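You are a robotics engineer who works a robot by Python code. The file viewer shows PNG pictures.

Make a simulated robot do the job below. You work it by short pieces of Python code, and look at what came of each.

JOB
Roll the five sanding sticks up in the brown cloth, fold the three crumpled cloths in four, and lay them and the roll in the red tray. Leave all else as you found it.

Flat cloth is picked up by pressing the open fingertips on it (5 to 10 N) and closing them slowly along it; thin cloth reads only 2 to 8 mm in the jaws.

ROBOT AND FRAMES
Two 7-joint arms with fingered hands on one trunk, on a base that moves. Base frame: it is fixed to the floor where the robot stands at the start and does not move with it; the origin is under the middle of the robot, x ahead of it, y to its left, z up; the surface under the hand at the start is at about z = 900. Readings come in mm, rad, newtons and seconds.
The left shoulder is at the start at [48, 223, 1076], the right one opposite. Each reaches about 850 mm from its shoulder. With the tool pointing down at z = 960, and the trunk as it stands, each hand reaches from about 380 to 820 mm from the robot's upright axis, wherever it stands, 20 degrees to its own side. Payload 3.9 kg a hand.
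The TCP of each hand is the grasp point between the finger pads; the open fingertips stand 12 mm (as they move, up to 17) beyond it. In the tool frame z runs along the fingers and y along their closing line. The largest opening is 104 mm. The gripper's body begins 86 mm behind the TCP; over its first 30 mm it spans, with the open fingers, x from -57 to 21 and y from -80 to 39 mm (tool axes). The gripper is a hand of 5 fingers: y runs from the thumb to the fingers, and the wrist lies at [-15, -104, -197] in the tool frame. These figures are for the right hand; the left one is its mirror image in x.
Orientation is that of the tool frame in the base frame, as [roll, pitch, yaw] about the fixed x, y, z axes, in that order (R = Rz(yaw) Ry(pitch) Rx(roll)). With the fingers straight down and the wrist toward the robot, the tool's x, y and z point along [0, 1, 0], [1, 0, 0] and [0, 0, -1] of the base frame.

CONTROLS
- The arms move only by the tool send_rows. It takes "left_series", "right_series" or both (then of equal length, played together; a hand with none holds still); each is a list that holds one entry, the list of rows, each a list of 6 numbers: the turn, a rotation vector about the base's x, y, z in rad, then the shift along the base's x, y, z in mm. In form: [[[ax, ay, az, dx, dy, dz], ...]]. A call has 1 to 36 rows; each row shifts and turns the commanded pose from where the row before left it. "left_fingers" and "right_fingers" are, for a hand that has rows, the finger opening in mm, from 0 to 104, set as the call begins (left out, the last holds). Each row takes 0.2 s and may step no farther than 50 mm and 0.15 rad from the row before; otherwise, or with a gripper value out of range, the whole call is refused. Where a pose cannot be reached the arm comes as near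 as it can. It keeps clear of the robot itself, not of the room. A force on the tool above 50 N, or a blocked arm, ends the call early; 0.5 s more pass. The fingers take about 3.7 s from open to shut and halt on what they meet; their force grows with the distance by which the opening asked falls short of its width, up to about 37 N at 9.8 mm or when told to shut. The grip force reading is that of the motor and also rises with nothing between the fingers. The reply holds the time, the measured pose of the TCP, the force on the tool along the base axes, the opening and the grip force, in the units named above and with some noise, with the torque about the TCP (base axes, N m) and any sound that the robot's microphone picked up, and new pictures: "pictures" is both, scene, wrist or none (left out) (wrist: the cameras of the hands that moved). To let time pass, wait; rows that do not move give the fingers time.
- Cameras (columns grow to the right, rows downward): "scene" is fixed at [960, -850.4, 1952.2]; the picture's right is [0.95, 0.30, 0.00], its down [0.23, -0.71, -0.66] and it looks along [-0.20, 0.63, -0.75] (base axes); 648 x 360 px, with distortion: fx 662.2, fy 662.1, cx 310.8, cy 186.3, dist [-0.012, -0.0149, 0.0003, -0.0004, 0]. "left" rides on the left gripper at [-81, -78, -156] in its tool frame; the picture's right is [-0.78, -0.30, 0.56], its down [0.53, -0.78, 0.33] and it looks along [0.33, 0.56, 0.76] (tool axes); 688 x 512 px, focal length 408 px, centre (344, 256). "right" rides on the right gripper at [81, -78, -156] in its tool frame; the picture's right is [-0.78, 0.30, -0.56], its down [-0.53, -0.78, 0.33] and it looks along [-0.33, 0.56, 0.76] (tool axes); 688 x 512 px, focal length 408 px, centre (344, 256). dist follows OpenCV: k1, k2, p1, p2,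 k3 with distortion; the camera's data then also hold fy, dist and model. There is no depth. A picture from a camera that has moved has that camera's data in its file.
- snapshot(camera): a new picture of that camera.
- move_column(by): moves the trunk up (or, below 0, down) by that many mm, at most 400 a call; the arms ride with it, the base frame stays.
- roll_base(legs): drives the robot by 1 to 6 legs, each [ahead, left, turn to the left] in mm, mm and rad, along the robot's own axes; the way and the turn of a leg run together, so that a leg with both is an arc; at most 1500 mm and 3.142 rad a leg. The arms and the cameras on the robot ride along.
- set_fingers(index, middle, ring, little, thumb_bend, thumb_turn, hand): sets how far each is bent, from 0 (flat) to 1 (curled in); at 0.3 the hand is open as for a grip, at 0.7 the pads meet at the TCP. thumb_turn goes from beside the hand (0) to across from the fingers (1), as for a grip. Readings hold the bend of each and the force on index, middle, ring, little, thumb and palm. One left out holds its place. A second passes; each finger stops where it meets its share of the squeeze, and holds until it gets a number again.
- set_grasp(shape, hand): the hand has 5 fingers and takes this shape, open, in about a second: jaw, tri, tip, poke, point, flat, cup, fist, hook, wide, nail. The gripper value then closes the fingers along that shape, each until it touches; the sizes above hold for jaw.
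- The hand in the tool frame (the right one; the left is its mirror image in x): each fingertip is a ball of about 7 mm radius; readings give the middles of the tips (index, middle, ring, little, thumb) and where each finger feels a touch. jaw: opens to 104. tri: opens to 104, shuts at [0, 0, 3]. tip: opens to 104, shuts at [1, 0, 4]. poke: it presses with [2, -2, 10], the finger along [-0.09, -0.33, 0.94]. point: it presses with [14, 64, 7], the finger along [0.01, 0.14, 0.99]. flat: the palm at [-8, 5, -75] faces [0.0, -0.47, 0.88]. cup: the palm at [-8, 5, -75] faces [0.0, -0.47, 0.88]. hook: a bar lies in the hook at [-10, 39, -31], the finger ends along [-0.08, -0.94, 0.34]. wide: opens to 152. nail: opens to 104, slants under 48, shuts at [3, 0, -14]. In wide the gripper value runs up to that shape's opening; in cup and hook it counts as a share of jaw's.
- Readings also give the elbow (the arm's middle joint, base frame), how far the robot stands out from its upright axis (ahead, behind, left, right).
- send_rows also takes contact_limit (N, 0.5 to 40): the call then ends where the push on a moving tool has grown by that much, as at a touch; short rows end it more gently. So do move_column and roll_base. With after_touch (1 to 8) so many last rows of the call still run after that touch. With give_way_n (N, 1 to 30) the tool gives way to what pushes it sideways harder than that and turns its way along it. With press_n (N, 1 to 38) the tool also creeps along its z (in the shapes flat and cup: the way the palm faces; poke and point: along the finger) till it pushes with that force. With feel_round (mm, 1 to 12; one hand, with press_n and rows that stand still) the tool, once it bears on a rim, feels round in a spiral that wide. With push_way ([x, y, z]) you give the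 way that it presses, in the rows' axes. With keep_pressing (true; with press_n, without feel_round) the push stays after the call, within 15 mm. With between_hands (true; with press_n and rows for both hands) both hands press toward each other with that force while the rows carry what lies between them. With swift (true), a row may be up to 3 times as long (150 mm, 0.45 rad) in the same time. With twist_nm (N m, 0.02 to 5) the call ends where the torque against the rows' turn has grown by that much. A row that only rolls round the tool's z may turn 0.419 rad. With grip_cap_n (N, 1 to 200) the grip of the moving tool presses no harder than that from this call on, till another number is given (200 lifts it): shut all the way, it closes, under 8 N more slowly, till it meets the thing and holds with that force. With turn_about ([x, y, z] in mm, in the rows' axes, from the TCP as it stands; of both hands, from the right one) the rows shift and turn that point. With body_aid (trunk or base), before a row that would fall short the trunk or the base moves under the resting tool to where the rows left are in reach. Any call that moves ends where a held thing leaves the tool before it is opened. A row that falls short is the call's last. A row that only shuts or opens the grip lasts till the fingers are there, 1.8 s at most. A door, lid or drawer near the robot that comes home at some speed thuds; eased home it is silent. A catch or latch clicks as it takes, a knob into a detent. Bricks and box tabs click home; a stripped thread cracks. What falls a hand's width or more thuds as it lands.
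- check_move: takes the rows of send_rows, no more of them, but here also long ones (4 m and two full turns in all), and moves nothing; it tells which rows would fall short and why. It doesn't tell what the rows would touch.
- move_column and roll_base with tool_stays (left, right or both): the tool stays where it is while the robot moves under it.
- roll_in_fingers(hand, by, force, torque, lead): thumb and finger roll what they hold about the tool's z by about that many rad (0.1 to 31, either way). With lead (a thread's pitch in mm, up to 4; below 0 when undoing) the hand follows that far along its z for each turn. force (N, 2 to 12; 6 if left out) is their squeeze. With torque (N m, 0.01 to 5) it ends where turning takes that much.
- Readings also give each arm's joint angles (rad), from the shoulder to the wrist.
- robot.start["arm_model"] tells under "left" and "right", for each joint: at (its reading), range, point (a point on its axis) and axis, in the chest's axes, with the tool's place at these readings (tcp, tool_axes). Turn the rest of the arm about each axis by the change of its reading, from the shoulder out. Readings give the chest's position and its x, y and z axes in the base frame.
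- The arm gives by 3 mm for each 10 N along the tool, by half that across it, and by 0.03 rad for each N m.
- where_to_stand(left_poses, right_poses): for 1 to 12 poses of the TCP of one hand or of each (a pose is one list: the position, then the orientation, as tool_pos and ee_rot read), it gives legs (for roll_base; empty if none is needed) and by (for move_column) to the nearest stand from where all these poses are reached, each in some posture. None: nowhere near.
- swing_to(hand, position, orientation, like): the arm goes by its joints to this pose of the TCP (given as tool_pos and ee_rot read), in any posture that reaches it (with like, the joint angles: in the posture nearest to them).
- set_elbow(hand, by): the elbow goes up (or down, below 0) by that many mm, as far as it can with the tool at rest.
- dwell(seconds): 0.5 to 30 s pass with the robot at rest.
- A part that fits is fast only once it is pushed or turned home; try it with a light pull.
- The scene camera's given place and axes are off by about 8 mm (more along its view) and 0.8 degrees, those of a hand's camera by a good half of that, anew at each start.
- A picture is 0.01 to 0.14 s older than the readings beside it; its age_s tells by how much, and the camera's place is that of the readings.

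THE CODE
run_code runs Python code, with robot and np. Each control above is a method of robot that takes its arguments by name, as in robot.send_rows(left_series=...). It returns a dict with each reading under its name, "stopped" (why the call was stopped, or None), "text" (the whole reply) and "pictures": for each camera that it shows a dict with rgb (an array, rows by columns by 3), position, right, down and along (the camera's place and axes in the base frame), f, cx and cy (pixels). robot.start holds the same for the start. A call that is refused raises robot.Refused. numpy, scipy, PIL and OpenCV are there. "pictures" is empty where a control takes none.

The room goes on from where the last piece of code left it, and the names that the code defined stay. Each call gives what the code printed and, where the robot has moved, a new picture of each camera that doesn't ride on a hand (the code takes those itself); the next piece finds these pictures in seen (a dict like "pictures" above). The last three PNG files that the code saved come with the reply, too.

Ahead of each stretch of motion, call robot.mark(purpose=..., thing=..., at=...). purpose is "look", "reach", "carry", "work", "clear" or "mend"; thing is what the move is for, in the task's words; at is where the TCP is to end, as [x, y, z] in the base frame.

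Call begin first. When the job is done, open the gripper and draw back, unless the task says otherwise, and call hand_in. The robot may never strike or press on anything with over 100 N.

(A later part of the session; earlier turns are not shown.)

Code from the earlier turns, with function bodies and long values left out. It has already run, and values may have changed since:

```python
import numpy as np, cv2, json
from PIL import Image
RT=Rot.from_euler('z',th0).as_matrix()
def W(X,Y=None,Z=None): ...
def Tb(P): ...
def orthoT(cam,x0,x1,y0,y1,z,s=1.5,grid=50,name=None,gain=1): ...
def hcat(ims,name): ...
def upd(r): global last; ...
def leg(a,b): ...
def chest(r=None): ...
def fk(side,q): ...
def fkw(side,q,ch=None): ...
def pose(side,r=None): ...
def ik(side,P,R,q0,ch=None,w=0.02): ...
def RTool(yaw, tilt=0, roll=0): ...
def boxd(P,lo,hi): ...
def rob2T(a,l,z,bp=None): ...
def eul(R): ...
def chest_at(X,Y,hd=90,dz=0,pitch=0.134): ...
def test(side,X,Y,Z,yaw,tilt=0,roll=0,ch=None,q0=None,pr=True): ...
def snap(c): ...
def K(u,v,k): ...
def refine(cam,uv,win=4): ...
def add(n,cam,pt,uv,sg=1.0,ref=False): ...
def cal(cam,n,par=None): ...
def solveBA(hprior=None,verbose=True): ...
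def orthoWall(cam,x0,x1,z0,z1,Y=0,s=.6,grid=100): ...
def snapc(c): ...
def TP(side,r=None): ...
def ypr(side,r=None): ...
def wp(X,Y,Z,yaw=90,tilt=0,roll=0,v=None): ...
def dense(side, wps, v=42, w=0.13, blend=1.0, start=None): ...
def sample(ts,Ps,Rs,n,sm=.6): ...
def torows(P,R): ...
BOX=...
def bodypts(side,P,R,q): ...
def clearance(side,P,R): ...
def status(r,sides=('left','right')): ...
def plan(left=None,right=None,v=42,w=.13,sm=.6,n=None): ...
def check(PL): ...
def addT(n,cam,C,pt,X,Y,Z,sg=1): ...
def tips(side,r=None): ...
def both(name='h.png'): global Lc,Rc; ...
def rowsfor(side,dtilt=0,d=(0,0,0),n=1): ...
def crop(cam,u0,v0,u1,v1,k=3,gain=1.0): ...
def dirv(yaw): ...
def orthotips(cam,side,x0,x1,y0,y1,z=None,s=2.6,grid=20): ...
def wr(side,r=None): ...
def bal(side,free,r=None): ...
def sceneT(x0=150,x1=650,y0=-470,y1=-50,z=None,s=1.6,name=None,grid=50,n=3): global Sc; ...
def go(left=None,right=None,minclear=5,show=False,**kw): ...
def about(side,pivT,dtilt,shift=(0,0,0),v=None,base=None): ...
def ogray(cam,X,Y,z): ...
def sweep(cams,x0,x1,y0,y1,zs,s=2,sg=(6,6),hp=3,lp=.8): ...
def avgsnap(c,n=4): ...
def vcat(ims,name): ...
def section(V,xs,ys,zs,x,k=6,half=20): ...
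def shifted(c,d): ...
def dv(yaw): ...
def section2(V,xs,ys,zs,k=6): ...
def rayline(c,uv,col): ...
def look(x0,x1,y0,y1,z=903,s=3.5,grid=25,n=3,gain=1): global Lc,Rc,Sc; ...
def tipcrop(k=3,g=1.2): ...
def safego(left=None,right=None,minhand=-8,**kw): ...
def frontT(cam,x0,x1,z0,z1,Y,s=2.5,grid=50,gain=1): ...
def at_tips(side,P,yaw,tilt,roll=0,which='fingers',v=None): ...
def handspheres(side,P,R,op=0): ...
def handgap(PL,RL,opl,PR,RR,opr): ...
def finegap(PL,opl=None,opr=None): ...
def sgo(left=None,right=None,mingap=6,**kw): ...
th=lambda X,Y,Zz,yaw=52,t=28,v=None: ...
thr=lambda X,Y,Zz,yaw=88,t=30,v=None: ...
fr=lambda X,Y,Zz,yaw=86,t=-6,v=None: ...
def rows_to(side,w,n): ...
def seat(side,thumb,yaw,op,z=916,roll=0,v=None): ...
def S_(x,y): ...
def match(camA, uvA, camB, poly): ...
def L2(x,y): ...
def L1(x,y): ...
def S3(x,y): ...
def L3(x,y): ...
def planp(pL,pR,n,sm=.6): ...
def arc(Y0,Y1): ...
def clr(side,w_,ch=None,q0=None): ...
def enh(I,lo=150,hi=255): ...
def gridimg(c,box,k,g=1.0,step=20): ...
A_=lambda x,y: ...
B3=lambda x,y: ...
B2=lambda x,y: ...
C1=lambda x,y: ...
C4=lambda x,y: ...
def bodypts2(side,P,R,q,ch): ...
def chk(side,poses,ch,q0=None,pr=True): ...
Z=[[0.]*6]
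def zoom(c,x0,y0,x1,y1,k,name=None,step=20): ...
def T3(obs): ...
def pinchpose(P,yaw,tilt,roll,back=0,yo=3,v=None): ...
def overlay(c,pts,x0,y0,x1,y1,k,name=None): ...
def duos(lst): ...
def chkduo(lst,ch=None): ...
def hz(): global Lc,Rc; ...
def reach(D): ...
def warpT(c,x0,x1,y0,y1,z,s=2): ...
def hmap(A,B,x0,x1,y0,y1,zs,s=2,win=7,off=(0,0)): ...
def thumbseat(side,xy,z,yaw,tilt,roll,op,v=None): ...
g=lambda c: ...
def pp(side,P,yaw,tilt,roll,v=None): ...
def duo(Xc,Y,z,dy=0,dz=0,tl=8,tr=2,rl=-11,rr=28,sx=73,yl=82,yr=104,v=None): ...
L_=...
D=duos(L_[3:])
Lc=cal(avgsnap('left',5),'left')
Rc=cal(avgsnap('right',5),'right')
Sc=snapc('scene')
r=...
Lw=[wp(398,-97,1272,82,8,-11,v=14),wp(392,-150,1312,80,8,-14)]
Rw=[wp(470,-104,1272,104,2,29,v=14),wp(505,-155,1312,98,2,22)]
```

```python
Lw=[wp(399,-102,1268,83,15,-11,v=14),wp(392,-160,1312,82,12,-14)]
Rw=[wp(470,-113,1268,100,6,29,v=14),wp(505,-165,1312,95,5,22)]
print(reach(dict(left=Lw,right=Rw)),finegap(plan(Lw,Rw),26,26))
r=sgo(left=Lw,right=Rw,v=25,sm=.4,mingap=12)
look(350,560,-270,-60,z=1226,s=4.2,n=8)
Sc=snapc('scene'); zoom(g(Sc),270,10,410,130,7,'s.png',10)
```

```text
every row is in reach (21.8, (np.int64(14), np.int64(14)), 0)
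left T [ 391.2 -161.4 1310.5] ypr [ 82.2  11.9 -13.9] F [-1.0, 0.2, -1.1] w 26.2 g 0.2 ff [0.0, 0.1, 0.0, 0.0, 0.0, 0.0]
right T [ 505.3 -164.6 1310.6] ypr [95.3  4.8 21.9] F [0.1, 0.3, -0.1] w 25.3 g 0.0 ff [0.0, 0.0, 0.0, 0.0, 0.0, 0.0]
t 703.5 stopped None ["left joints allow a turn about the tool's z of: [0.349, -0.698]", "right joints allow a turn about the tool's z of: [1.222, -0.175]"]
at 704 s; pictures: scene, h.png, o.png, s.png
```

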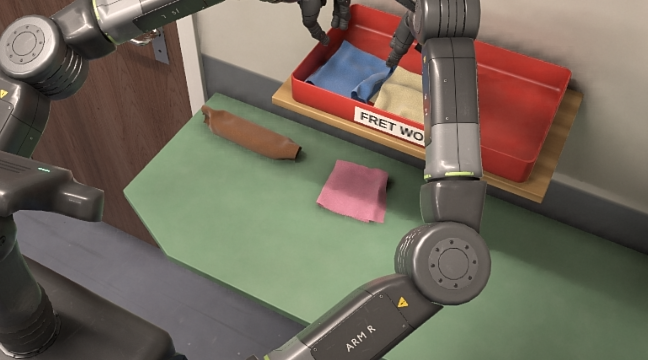

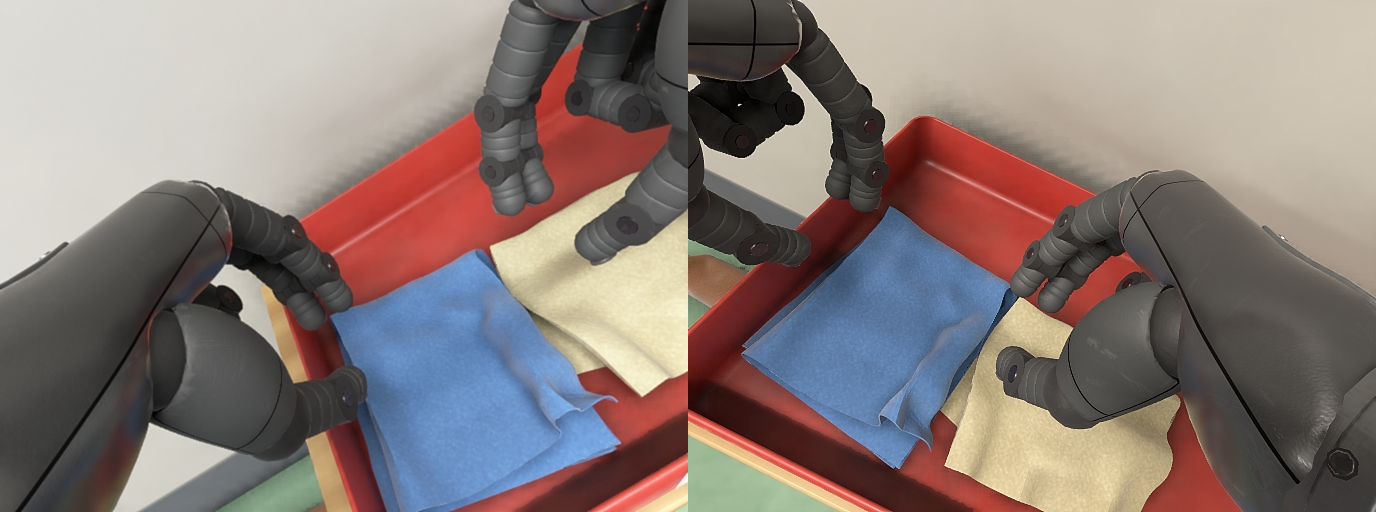

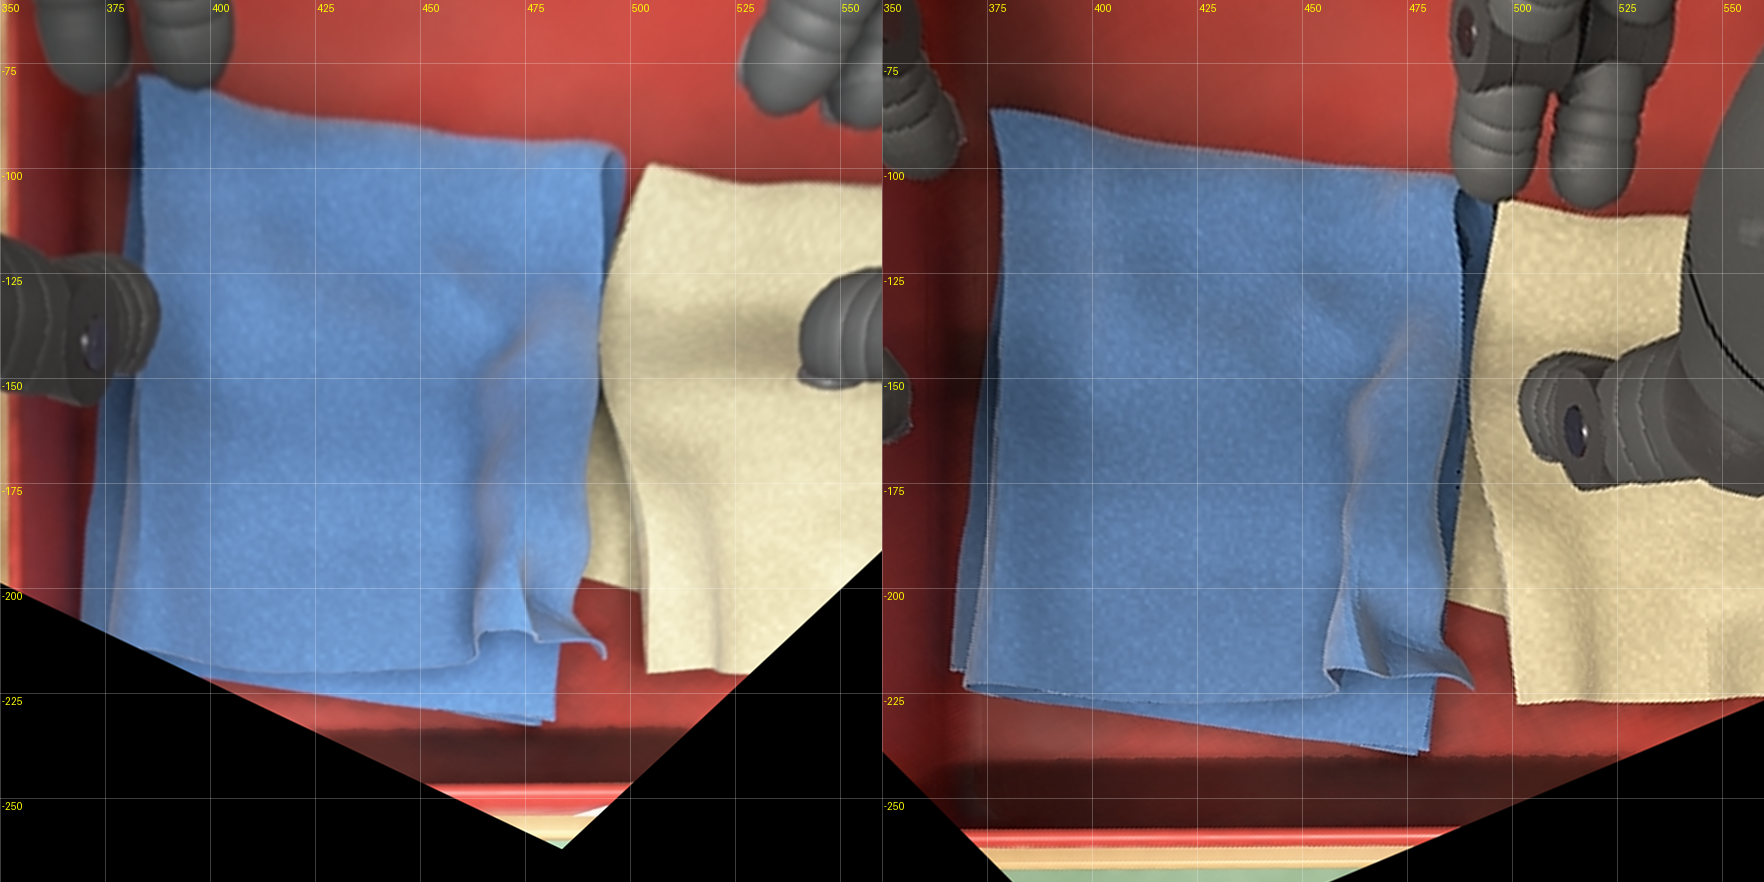

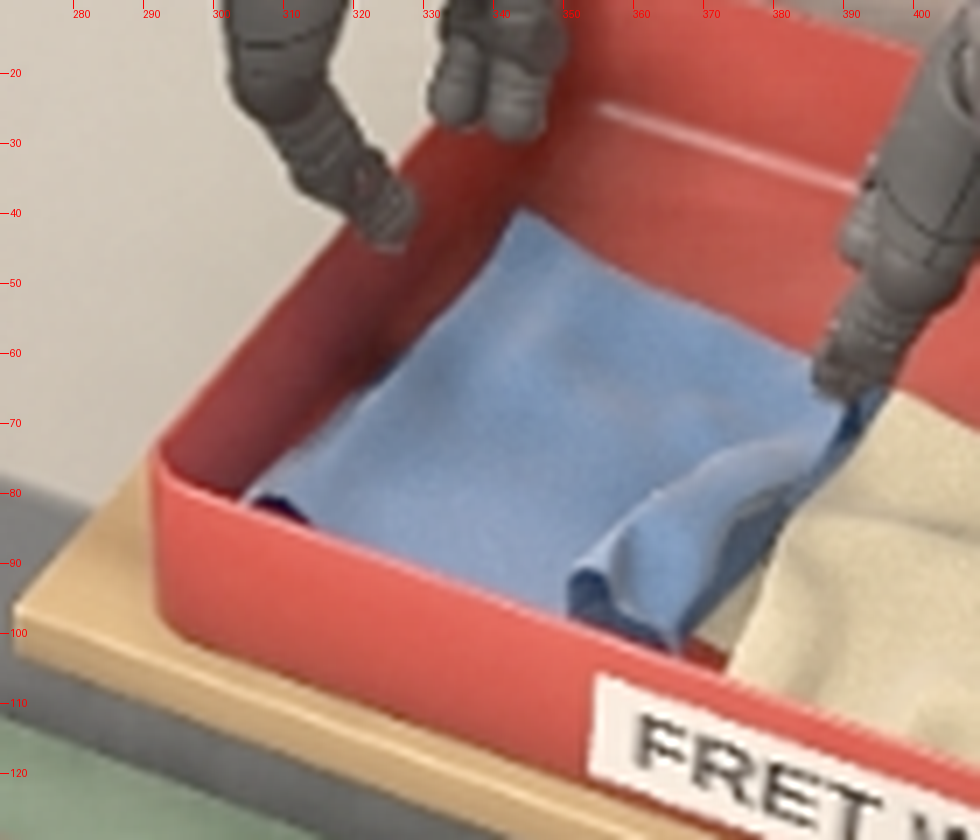

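```python
Lc=cal(avgsnap('left',14),'left'); Rc=cal(avgsnap('right',14),'right')
best=None
for oy in np.arange(-10,-2,1.):
    Hm,Q=hmap(Lc,Rc,395,470,-215,-110,np.arange(1216,1256,1.5),off=(0,oy)); 
    if best is None or Q.mean()>best[0]: best=(Q.mean(),oy)
print(best)
Hm,Q=hmap(Lc,Rc,370,510,-235,-80,np.arange(1214,1272,1.),off=(0,best[1]),win=6)
for Y in range(-92,-232,-10): print(Y,[int(Hm[int((-80-Y)*2),int((X-370)*2)]-1220) if Q[int((-80-Y)*2),int((X-370)*2)]>.35 else '..' for X in range(385,496,7)])
hcat([zoom(g(Lc),450,260,650,480,4),zoom(g(Rc),150,280,350,500,4)],'z1.png')
print('flute top',T3([(Lc,555,419),(Rc,191,414)]),'top corner',T3([(Lc,617,402),(Rc,244,448)]),'bottom corner',T3([(Lc,620,445),(Rc,214,466)]),'far left',T3([(Lc,333,313),(Rc,202,206)]))
```

```text
(np.float32(0.6586555), np.float64(-6.0))
-92 ['..', 22, 16, 16, 15, 13, 13, 15, 16, 16, 15, 13, 13, 13, '..', '..']
-102 [25, 25, 23, '..', '..', '..', 17, 16, 17, 17, 15, 14, 14, 16, 19, '..']
-112 [24, 24, '..', '..', '..', '..', '..', '..', '..', 22, 20, 18, 20, 23, 25, 25]
-122 [24, 24, '..', '..', 20, 15, 14, 15, 17, 17, 16, 15, 16, 18, 23, 23]
-132 [26, 26, 19, 20, 20, 17, 15, 14, 13, 15, 17, 16, 15, 16, 19, 20]
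-142 ['..', '..', 17, 18, 19, 17, 16, 16, 15, 14, 15, 15, 16, '..', 18, 17]
-152 ['..', 37, 15, 15, 15, 15, 14, 15, 15, 14, 13, 14, 26, 27, 20, 18]
-162 [23, 24, 15, 13, 13, 12, 12, 13, 13, 13, 13, 14, 29, 30, 26, 19]
-172 [39, 23, 17, 14, 12, 12, 12, 12, 12, 11, 11, 19, '..', 32, 29, '..']
-182 [23, 25, 17, 14, 12, 12, 12, 12, 11, 11, 11, 21, 34, 34, 4, 21]
-192 [24, 26, 17, 15, 13, 13, 13, 12, 12, 12, 12, 22, 37, 35, 42, 43]
-202 [41, 27, 20, 16, 15, 14, 14, 14, 14, 13, 25, 32, 37, 30, 20, 11]
-212 [40, 29, 22, 18, 16, 15, 15, 15, 15, 15, 28, 29, 38, 23, '..', 13]
-222 [39, 44, 23, 20, 17, 16, 16, 16, 18, 19, 28, 14, 38, 12, 11, 19]
flute top (array([ 460.3, -222.3, 1259.7]), array([3.1, 3.1])) top corner (array([ 490.9, -222.2, 1237. ]), array([2.4, 2.4])) bottom corner (array([ 480.8, -235.1, 1229. ]), array([2.3, 2.3])) far left (array([ 393.3, -110.1, 1262.5]), array([1.3, 1.3]))
at 704 s; pictures: z1.png
```

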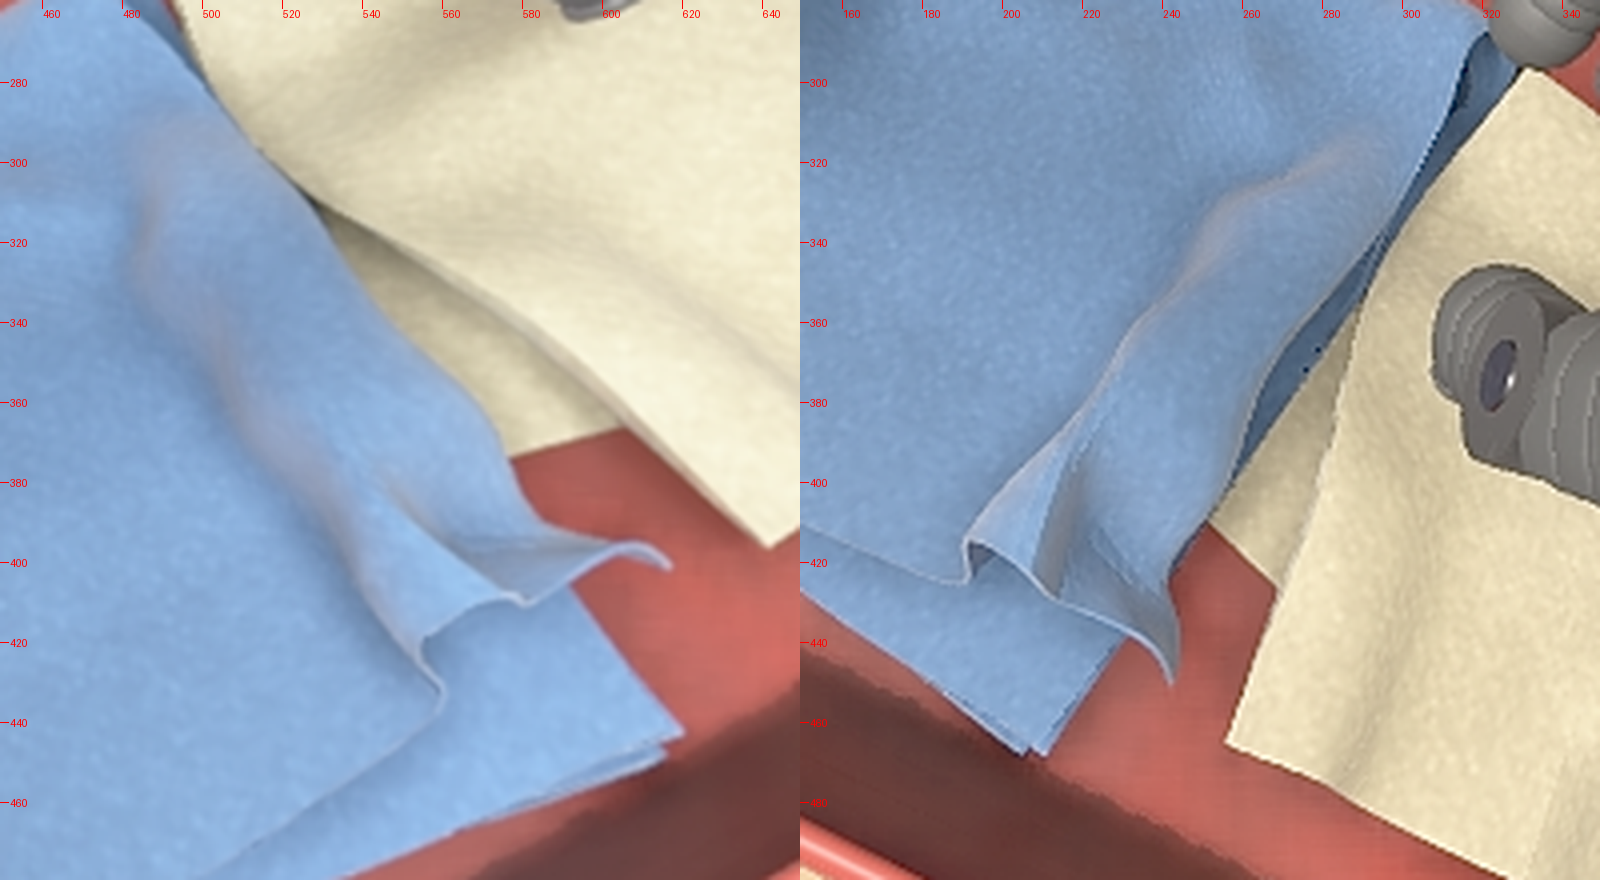

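```python
Lw=[wp(372,-250,1325,84,10,-12),wp(335,-345,1320,88,6,-8)]
Rw=[wp(498,-178,1290,93,3,14),wp(486,-183,1270,91,2,8,v=14),wp(478,-184,1257,91,2,8,v=8),wp(465,-184,1243,91,2,8,v=8)]
PLn=plan(Lw,Rw,30); print(finegap(PLn,26,26),reach(dict(left=Lw,right=Rw)))
def fineclear(side,w_,op,skip=()):
    C,rad=handspheres(side,w_[0],w_[1],op)
    return sorted((round(float(boxd(Tb(c),lo,hi)-r_)),i,n) for i,(c,r_) in enumerate(zip(C,rad)) for n,(lo,hi) in BOX.items() if not (i in (0,4) and n in ('shelf','table')))[:3]
print(fineclear('right',wp(465,-184,1236,91,2,8),26))
robot.mark(purpose='work',thing='blue cloth',at=W(465,-184,1238).tolist())
r=sgo(left=Lw,right=Rw,v=30,sm=.4,mingap=12,quiet=True)
r=upd(robot.send_rows(right_series=[Z*4],press_n=4,push_way=[0,0,-1])); status(r); print(Tb(tips('right'))[[0,1,4]].round())
both()
```

```text
(24.5, (np.int64(14), np.int64(14)), 3) every row is in reach
[(7, 2, 'trayF'), (15, 3, 'trayF'), (16, 5, 'shelf')]
left T [ 335.4 -345.2 1320.4] ypr [87.7  6.1 -7.9] F [-0.9, 0.4, -1.0] w 26.2 g 0.1 ff [0.0, 0.1, 0.1, 0.1, 0.1, 0.1]
right T [ 464.4 -184.9 1239.7] ypr [90.8  2.2  8. ] F [0.4, 0.4, 2.5] w 25.3 g 0.0 ff [0.0, 0.0, 0.0, 0.0, 0.0, 0.1]
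t 707.4 stopped None ["right joints allow a turn about the tool's z of: [1.396, -0.524]"]
[[ 455. -166. 1238.]
 [ 472. -166. 1237.]
 [ 465. -205. 1236.]]
at 707 s; pictures: scene, h.png
```

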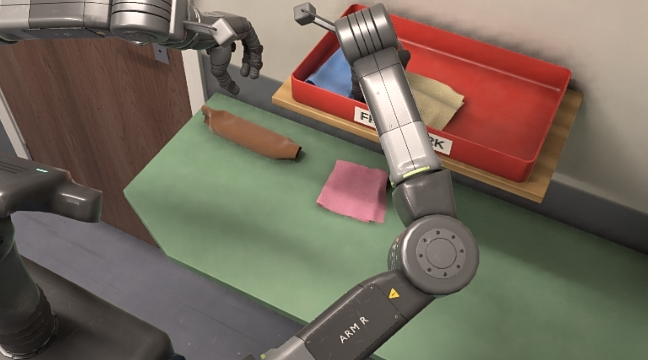

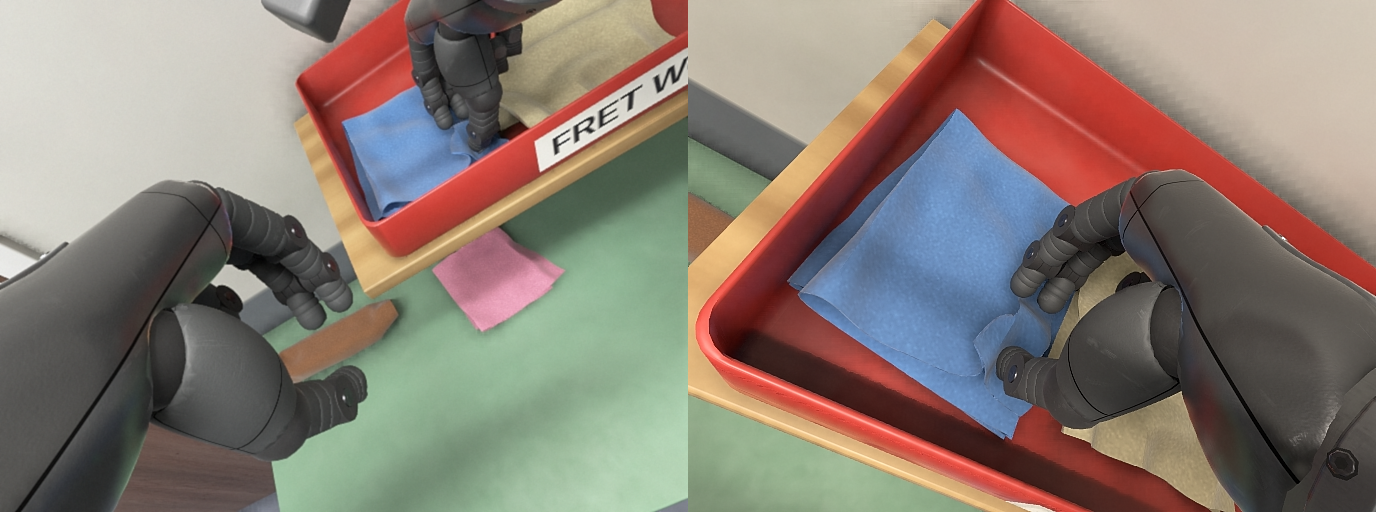

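```python
robot.mark(purpose='clear',thing='blue cloth',at=W(490,-215,1325).tolist())
r=sgo(right=[wp(465,-184,1268,91,2,8,v=14),wp(490,-210,1325,91,4,8)],v=28,sm=.4)
look(350,640,-270,-60,z=1226,s=3.3,n=8)
zoom(g(Rc),100,160,400,460,4,'z1.png')
```

```text
right T [ 490.  -209.8 1323.4] ypr [91.1  4.   8.2] F [0.0, -0.1, 0.1] w 21.1 g 0.0 ff [0.0, 0.0, 0.0, 0.1, 0.0, 0.1]
t 709.3 stopped None ["right joints allow a turn about the tool's z of: [1.396, -0.524]"]
at 709 s; pictures: scene, h.png, o.png, z1.png
```

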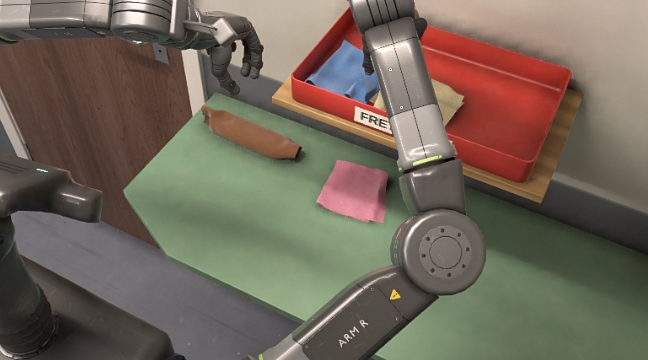

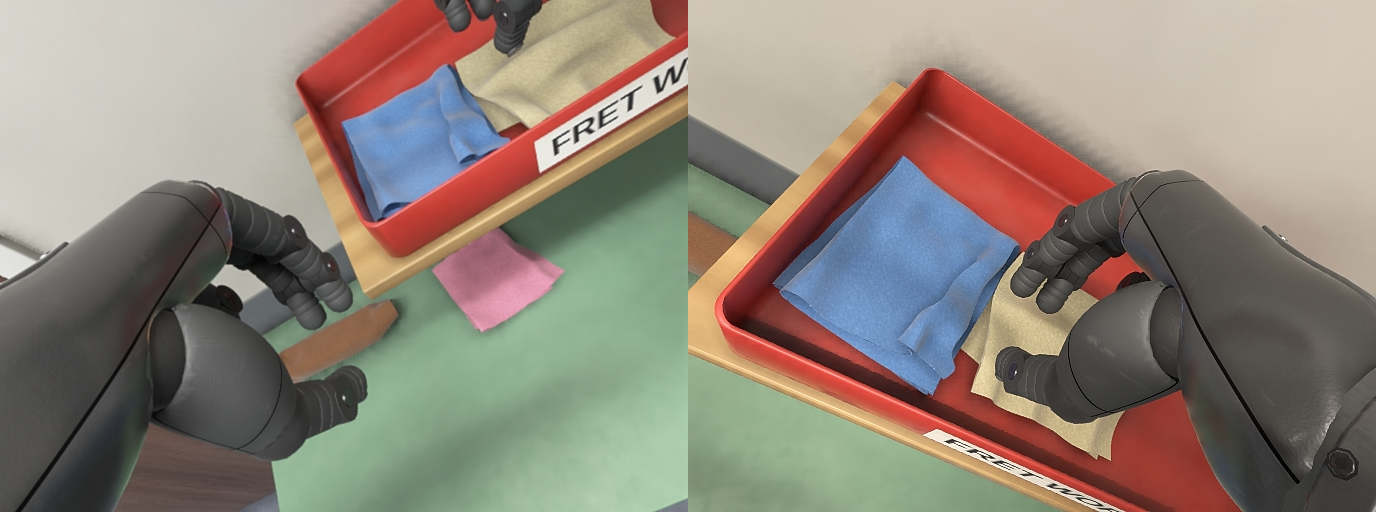

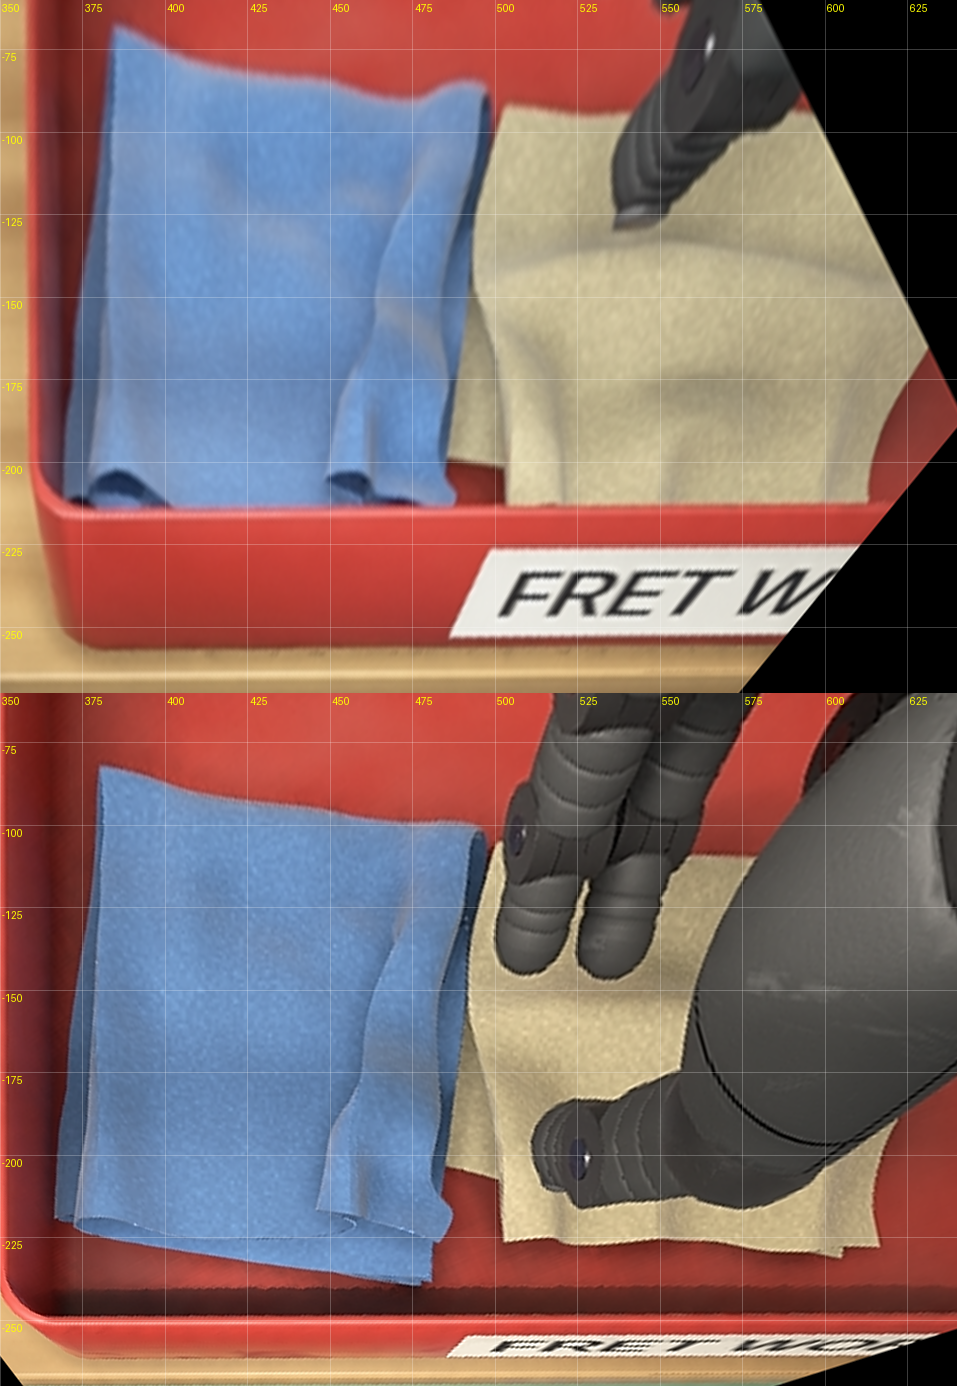

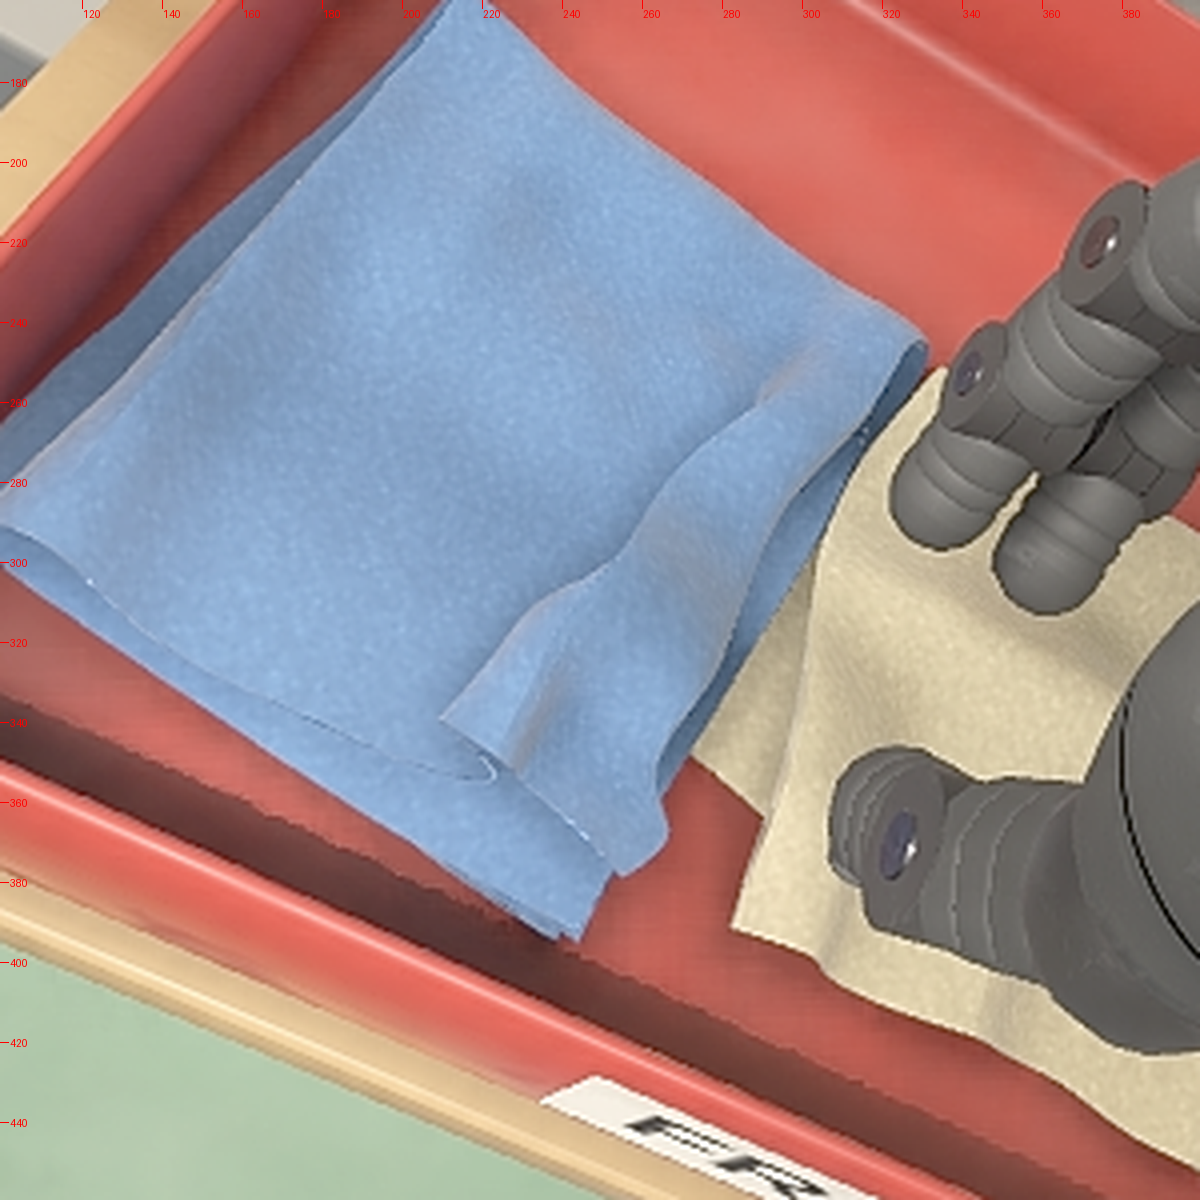

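```python
Rw=[wp(495,-330,1320,91,6,5),wp(480,-400,1200,92,10,2),wp(455,-340,1020,94,18,0),wp(440,-200,965,96,16,0),wp(436,-125,950,96,12,0)]
Lw=[wp(290,-380,1290,88,6,-6),wp(150,-330,1100,90,6,-3),wp(66,-190,1000,92,5,0)]
go(left=Lw,right=Rw,dry=True)
for t in (3,8,12):
    w_=wp(432,-68,915,96,t,0); print(t,reach(dict(right=Rw+[w_])),fineclear('right',w_,26))
for t in (0,8):
    print(t,reach(dict(left=Lw+[wp(62,-98,918,92,t,0)],right=Rw+[wp(278,-98,918,96,t,0)])))
```

```text
left rows 19 near {} ikerr 0.0 q [ 1.79  0.84 -1.96  1.58 -2.07  0.85 -2.11]
right rows 19 near {'shelf': (32, 'wrist', 18)} ikerr 0.0 q [ 1.42  0.43 -1.6   1.27 -2.42  0.88 -2.07]
hands apart (39, 'cam', 'cam', 4)
every row is in reach
left fingertips at the last pose, as now bent (base frame): [[412.0, 68.0, 998.0], [395.0, 71.0, 998.0], [375.0, 42.0, 1054.0], [364.0, 42.0, 1061.0], [398.0, 31.0, 996.0]]
right fingertips at the last pose, as now bent (base frame): [[770.0, 64.0, 950.0], [788.0, 63.0, 950.0], [801.0, 24.0, 1004.0], [812.0, 21.0, 1009.0], [776.0, 26.0, 942.0]]
3 every row is in reach [(11, 6, 'wall'), (13, 5, 'table'), (21, 1, 'table')]
8 every row is in reach [(15, 5, 'table'), (15, 6, 'wall'), (18, 1, 'table')]
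12 every row is in reach [(15, 1, 'table'), (17, 5, 'table'), (18, 6, 'wall')]
0 right hand would fall short: row 22, 23 (row 22: the arm is stretched; short by 10.0 mm and 0.017 rad; the last pose is in reach with the trunk moved by -50.0 mm; with body_aid the robot looks for a place from which the rows are i
8 every row is in reach
at 709 s; pictures: scene
```

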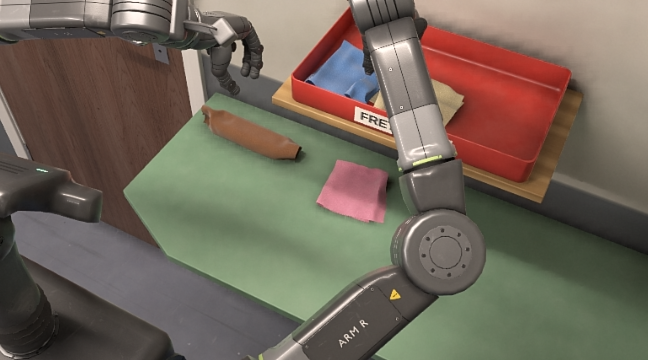

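```python
robot.mark(purpose='reach',thing='pink cloth',at=W(432,-68,915).tolist())
r=sgo(left=Lw,right=Rw,rf=30,lf=55)
Lc=cal(avgsnap('left',6),'left'); Rc=cal(avgsnap('right',8),'right')
hcat([Image.fromarray(Lc['rgb']),Image.fromarray(g(Rc)['rgb'])],'h.png')
orthoT(Rc,340,560,-230,10,906,s=4,grid=25,name='o.png')
```

```text
left T [  65.3 -190.2 1000.6] ypr [92.   4.9 -0.2] F [-0.9, 0.4, -0.2] w 54.0 g 0.0 ff [0.0, 0.0, 0.0, 0.0, 0.1, 0.0]
right T [ 436.  -125.3  950.9] ypr [96.2 12.  -0.5] F [0.0, 0.0, 0.2] w 25.9 g 0.1 ff [0.0, 0.0, 0.0, 0.0, 0.0, 0.0]
t 714.3 stopped None ["left joints allow a turn about the tool's z of: [0.349, -2.094]", "right joints allow a turn about the tool's z of: [1.396, -0.524]"]
at 714 s; pictures: scene, h.png, o.png
```

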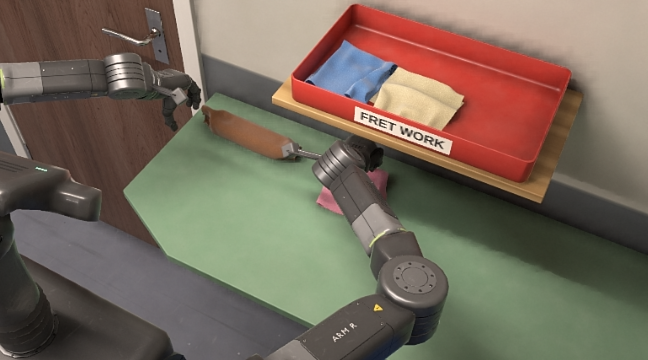

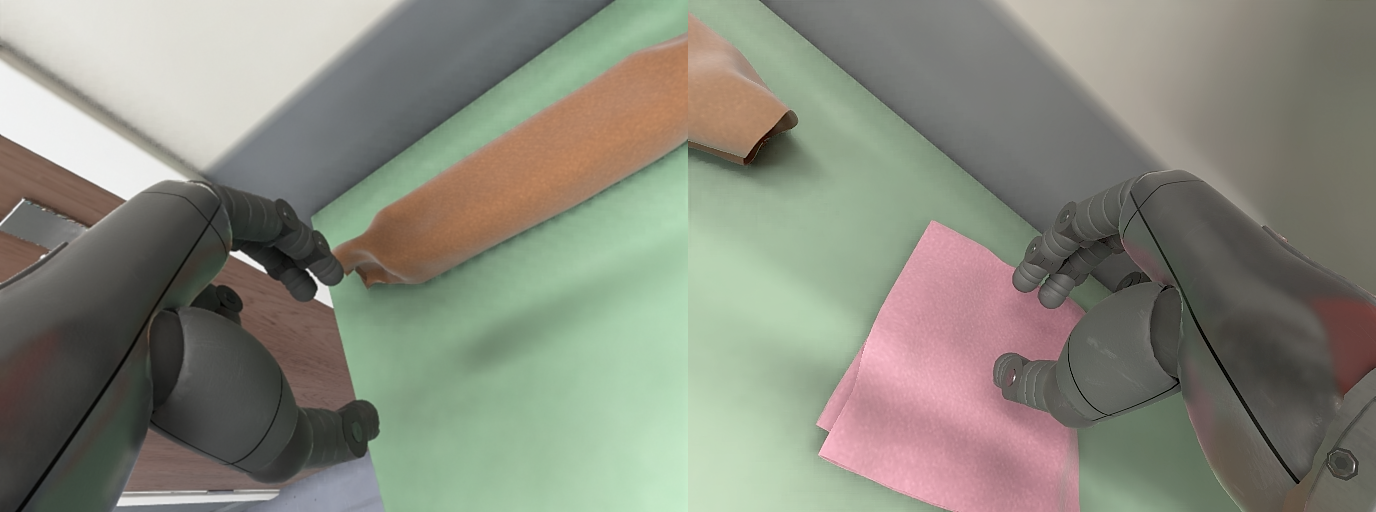

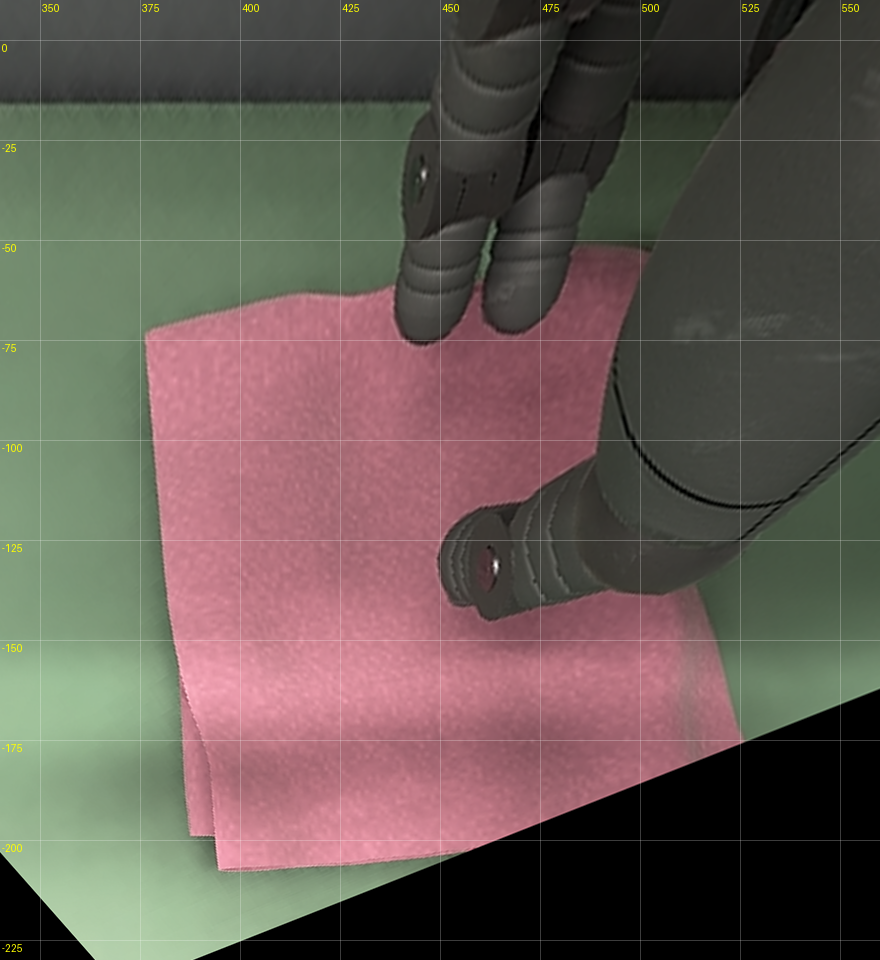

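```python
op=26
s1=thumbseat('right',(440,-89),917,96,1,0,op,v=12); Rw=[(s1[0]+RT@np.array([0,-8,18.]),RTool(96,4,0),None),s1]
print(Tb(s1[0]),fineclear('right',s1,op),reach(dict(right=Rw)))
r=sgo(right=Rw,v=20,sm=.4,quiet=True)
r=upd(robot.send_rows(right_series=[Z*4],press_n=7,push_way=[0,0,-1])); status(r,['right']); print(Tb(tips('right'))[[0,1,4]].round(1))
Rc=cal(avgsnap('right',4),'right'); Image.fromarray(g(Rc)['rgb']).save('h.png')
```

```text
[437.8838682  -68.86635078 920.35382694] [(10, 6, 'wall'), (17, 5, 'table'), (21, 7, 'wall')] every row is in reach
right T [437.1 -68.3 912.9] ypr [95.8  1.   0.3] F [-0.2, -0.8, 6.2] w 30.6 g 0.1 ff [0.1, 0.1, 0.1, 0.0, 0.0, 0.1]
t 717.1 stopped None ["right joints allow a turn about the tool's z of: [0.349, 0.0]"]
[[426.5 -46.7 908.8]
 [443.4 -46.4 909.9]
 [439.2 -91.2 909.5]]
at 717 s; pictures: scene, h.png
```

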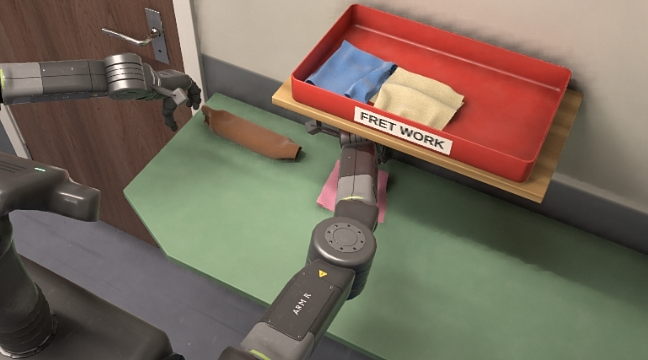

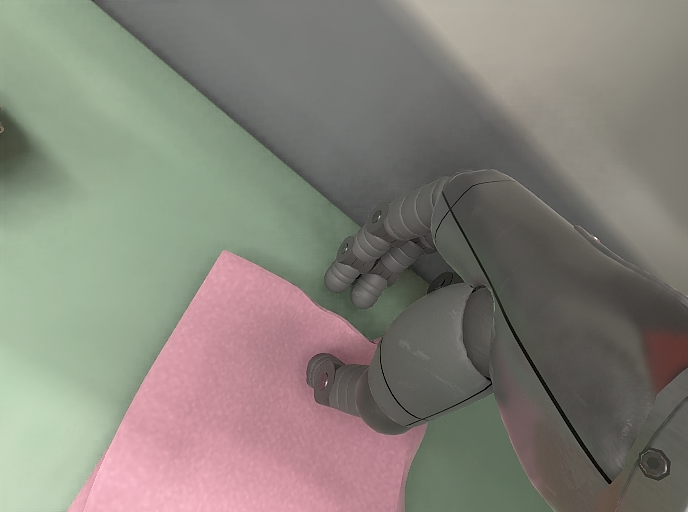

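```python
robot.mark(purpose='work',thing='pink cloth',at=W(438,-80,913).tolist())
r=upd(robot.send_rows(right_series=[rowsfor('right',0,-11.5*dv(96),6)+Z*3],right_fingers=0,grip_cap_n=25,press_n=7,push_way=[0,0,-1])); status(r,['right']); print(Tb(tips('right'))[[0,1,4]].round(1))
Rc=cal(avgsnap('right',6),'right'); zoom(g(Rc),150,200,470,480,4,'z1.png')
```

```text
right T [438.2 -79.2 913.7] ypr [95.8  1.2  0.3] F [0.1, 1.4, 6.1] w 0.0 g 25.2 ff [0.1, 0.0, 0.0, 0.0, 0.0, 0.1]
t 719.4 stopped None ["right joints allow a turn about the tool's z of: [0.524, -0.175]"]
[[427.5 -79.7 909.8]
 [446.6 -75.4 908.6]
 [439.2 -88.7 909.5]]
at 719 s; pictures: scene, z1.png
```

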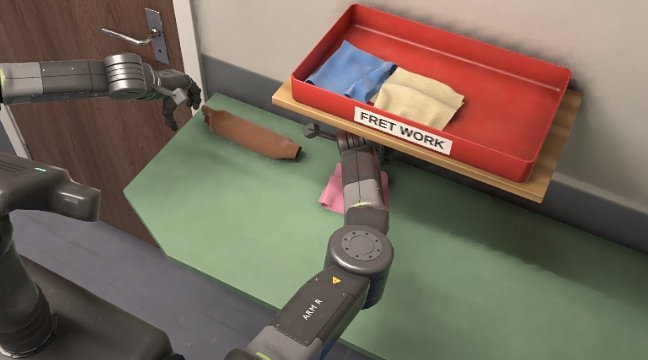

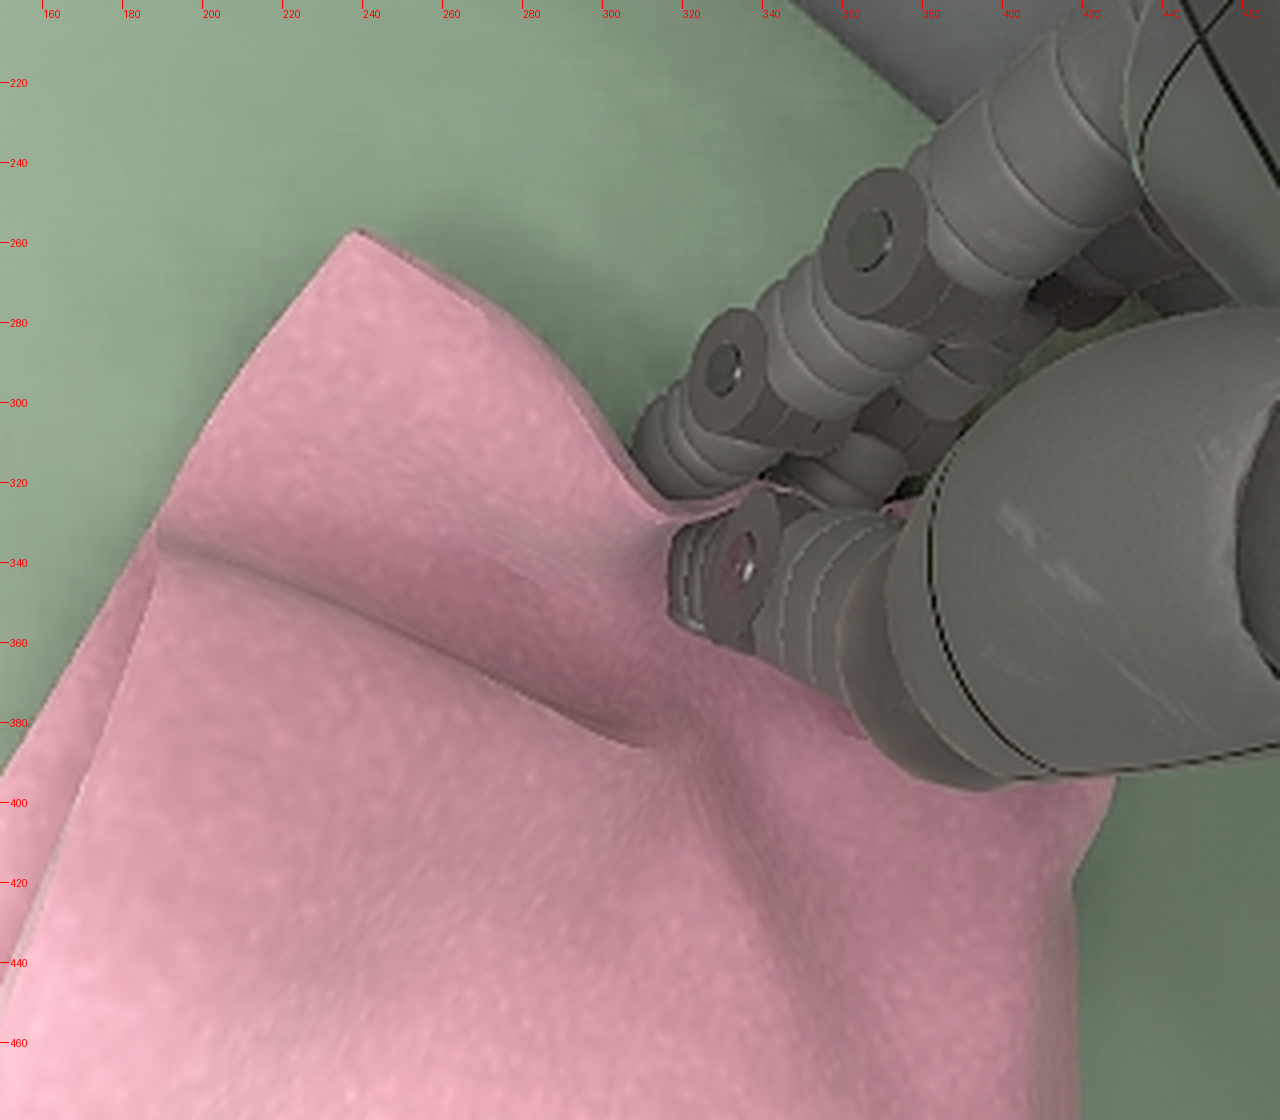

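```python
Rw=[wp(439,-86,940,96,10,0,v=16),wp(442,-115,990,95,25,0,v=22),wp(447,-165,1040,94,33,0,v=24),wp(455,-215,1058,93,33,0,v=24)]
go(right=Rw,dry=True)
for w_ in Rw: print(fineclear('right',w_,0))
```

```text
right rows 12 near {'shelf': (10, 'body', 11), 'trayF': (28, 'body', 12), 'wall': (29, 'knuck', 1)} ikerr 0.6 q [ 1.95  0.59 -2.19  1.97 -2.84  1.09 -1.19]
hands apart (165, 'cam', 'cam', 6)
every row is in reach
right fingertips at the last pose, as now bent (base frame): [[770.0, -44.0, 1051.0], [789.0, -45.0, 1051.0], [799.0, -91.0, 1102.0], [809.0, -96.0, 1106.0], [779.0, -54.0, 1045.0]]
[(34, 13, 'shelf'), (39, 5, 'table'), (41, 6, 'wall')]
[(31, 13, 'shelf'), (49, 13, 'trayF'), (53, 12, 'shelf')]
[(33, 12, 'shelf'), (37, 11, 'shelf'), (49, 9, 'shelf')]
[(28, 11, 'shelf'), (31, 9, 'shelf'), (32, 10, 'shelf')]
at 719 s; pictures: scene
```

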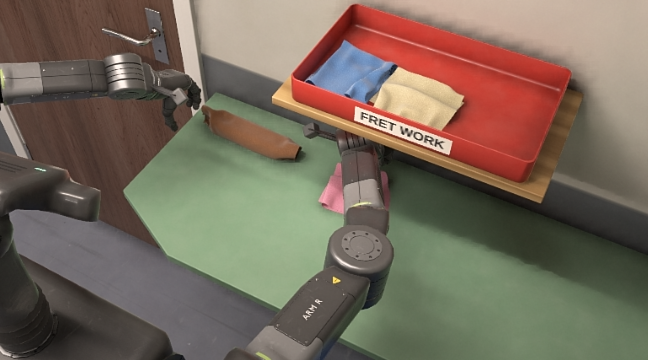

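```python
robot.mark(purpose='carry',thing='pink cloth',at=W(690,-112,1242).tolist())
Rw=[wp(439,-86,940,96,10,0,v=16),wp(442,-115,990,95,24,0,v=22),wp(448,-175,1040,94,31,0,v=24)]
r=sgo(right=Rw,sm=.5)
Rc=cal(avgsnap('right',6),'right'); Lc=snapc('left'); hcat([Image.fromarray(Lc['rgb']),Image.fromarray(g(Rc)['rgb'])],'h.png')
```

```text
right T [ 449.5 -176.1 1036.1] ypr [94.2 30.6 -0.4] F [0.0, 0.5, -0.4] w 0.0 g 24.8 ff [0.0, 0.0, 0.0, 0.1, 0.1, 0.0]
t 722.0 stopped None ["right joints allow a turn about the tool's z of: [5.76, -1.047]"]
at 723 s; pictures: scene, h.png
```

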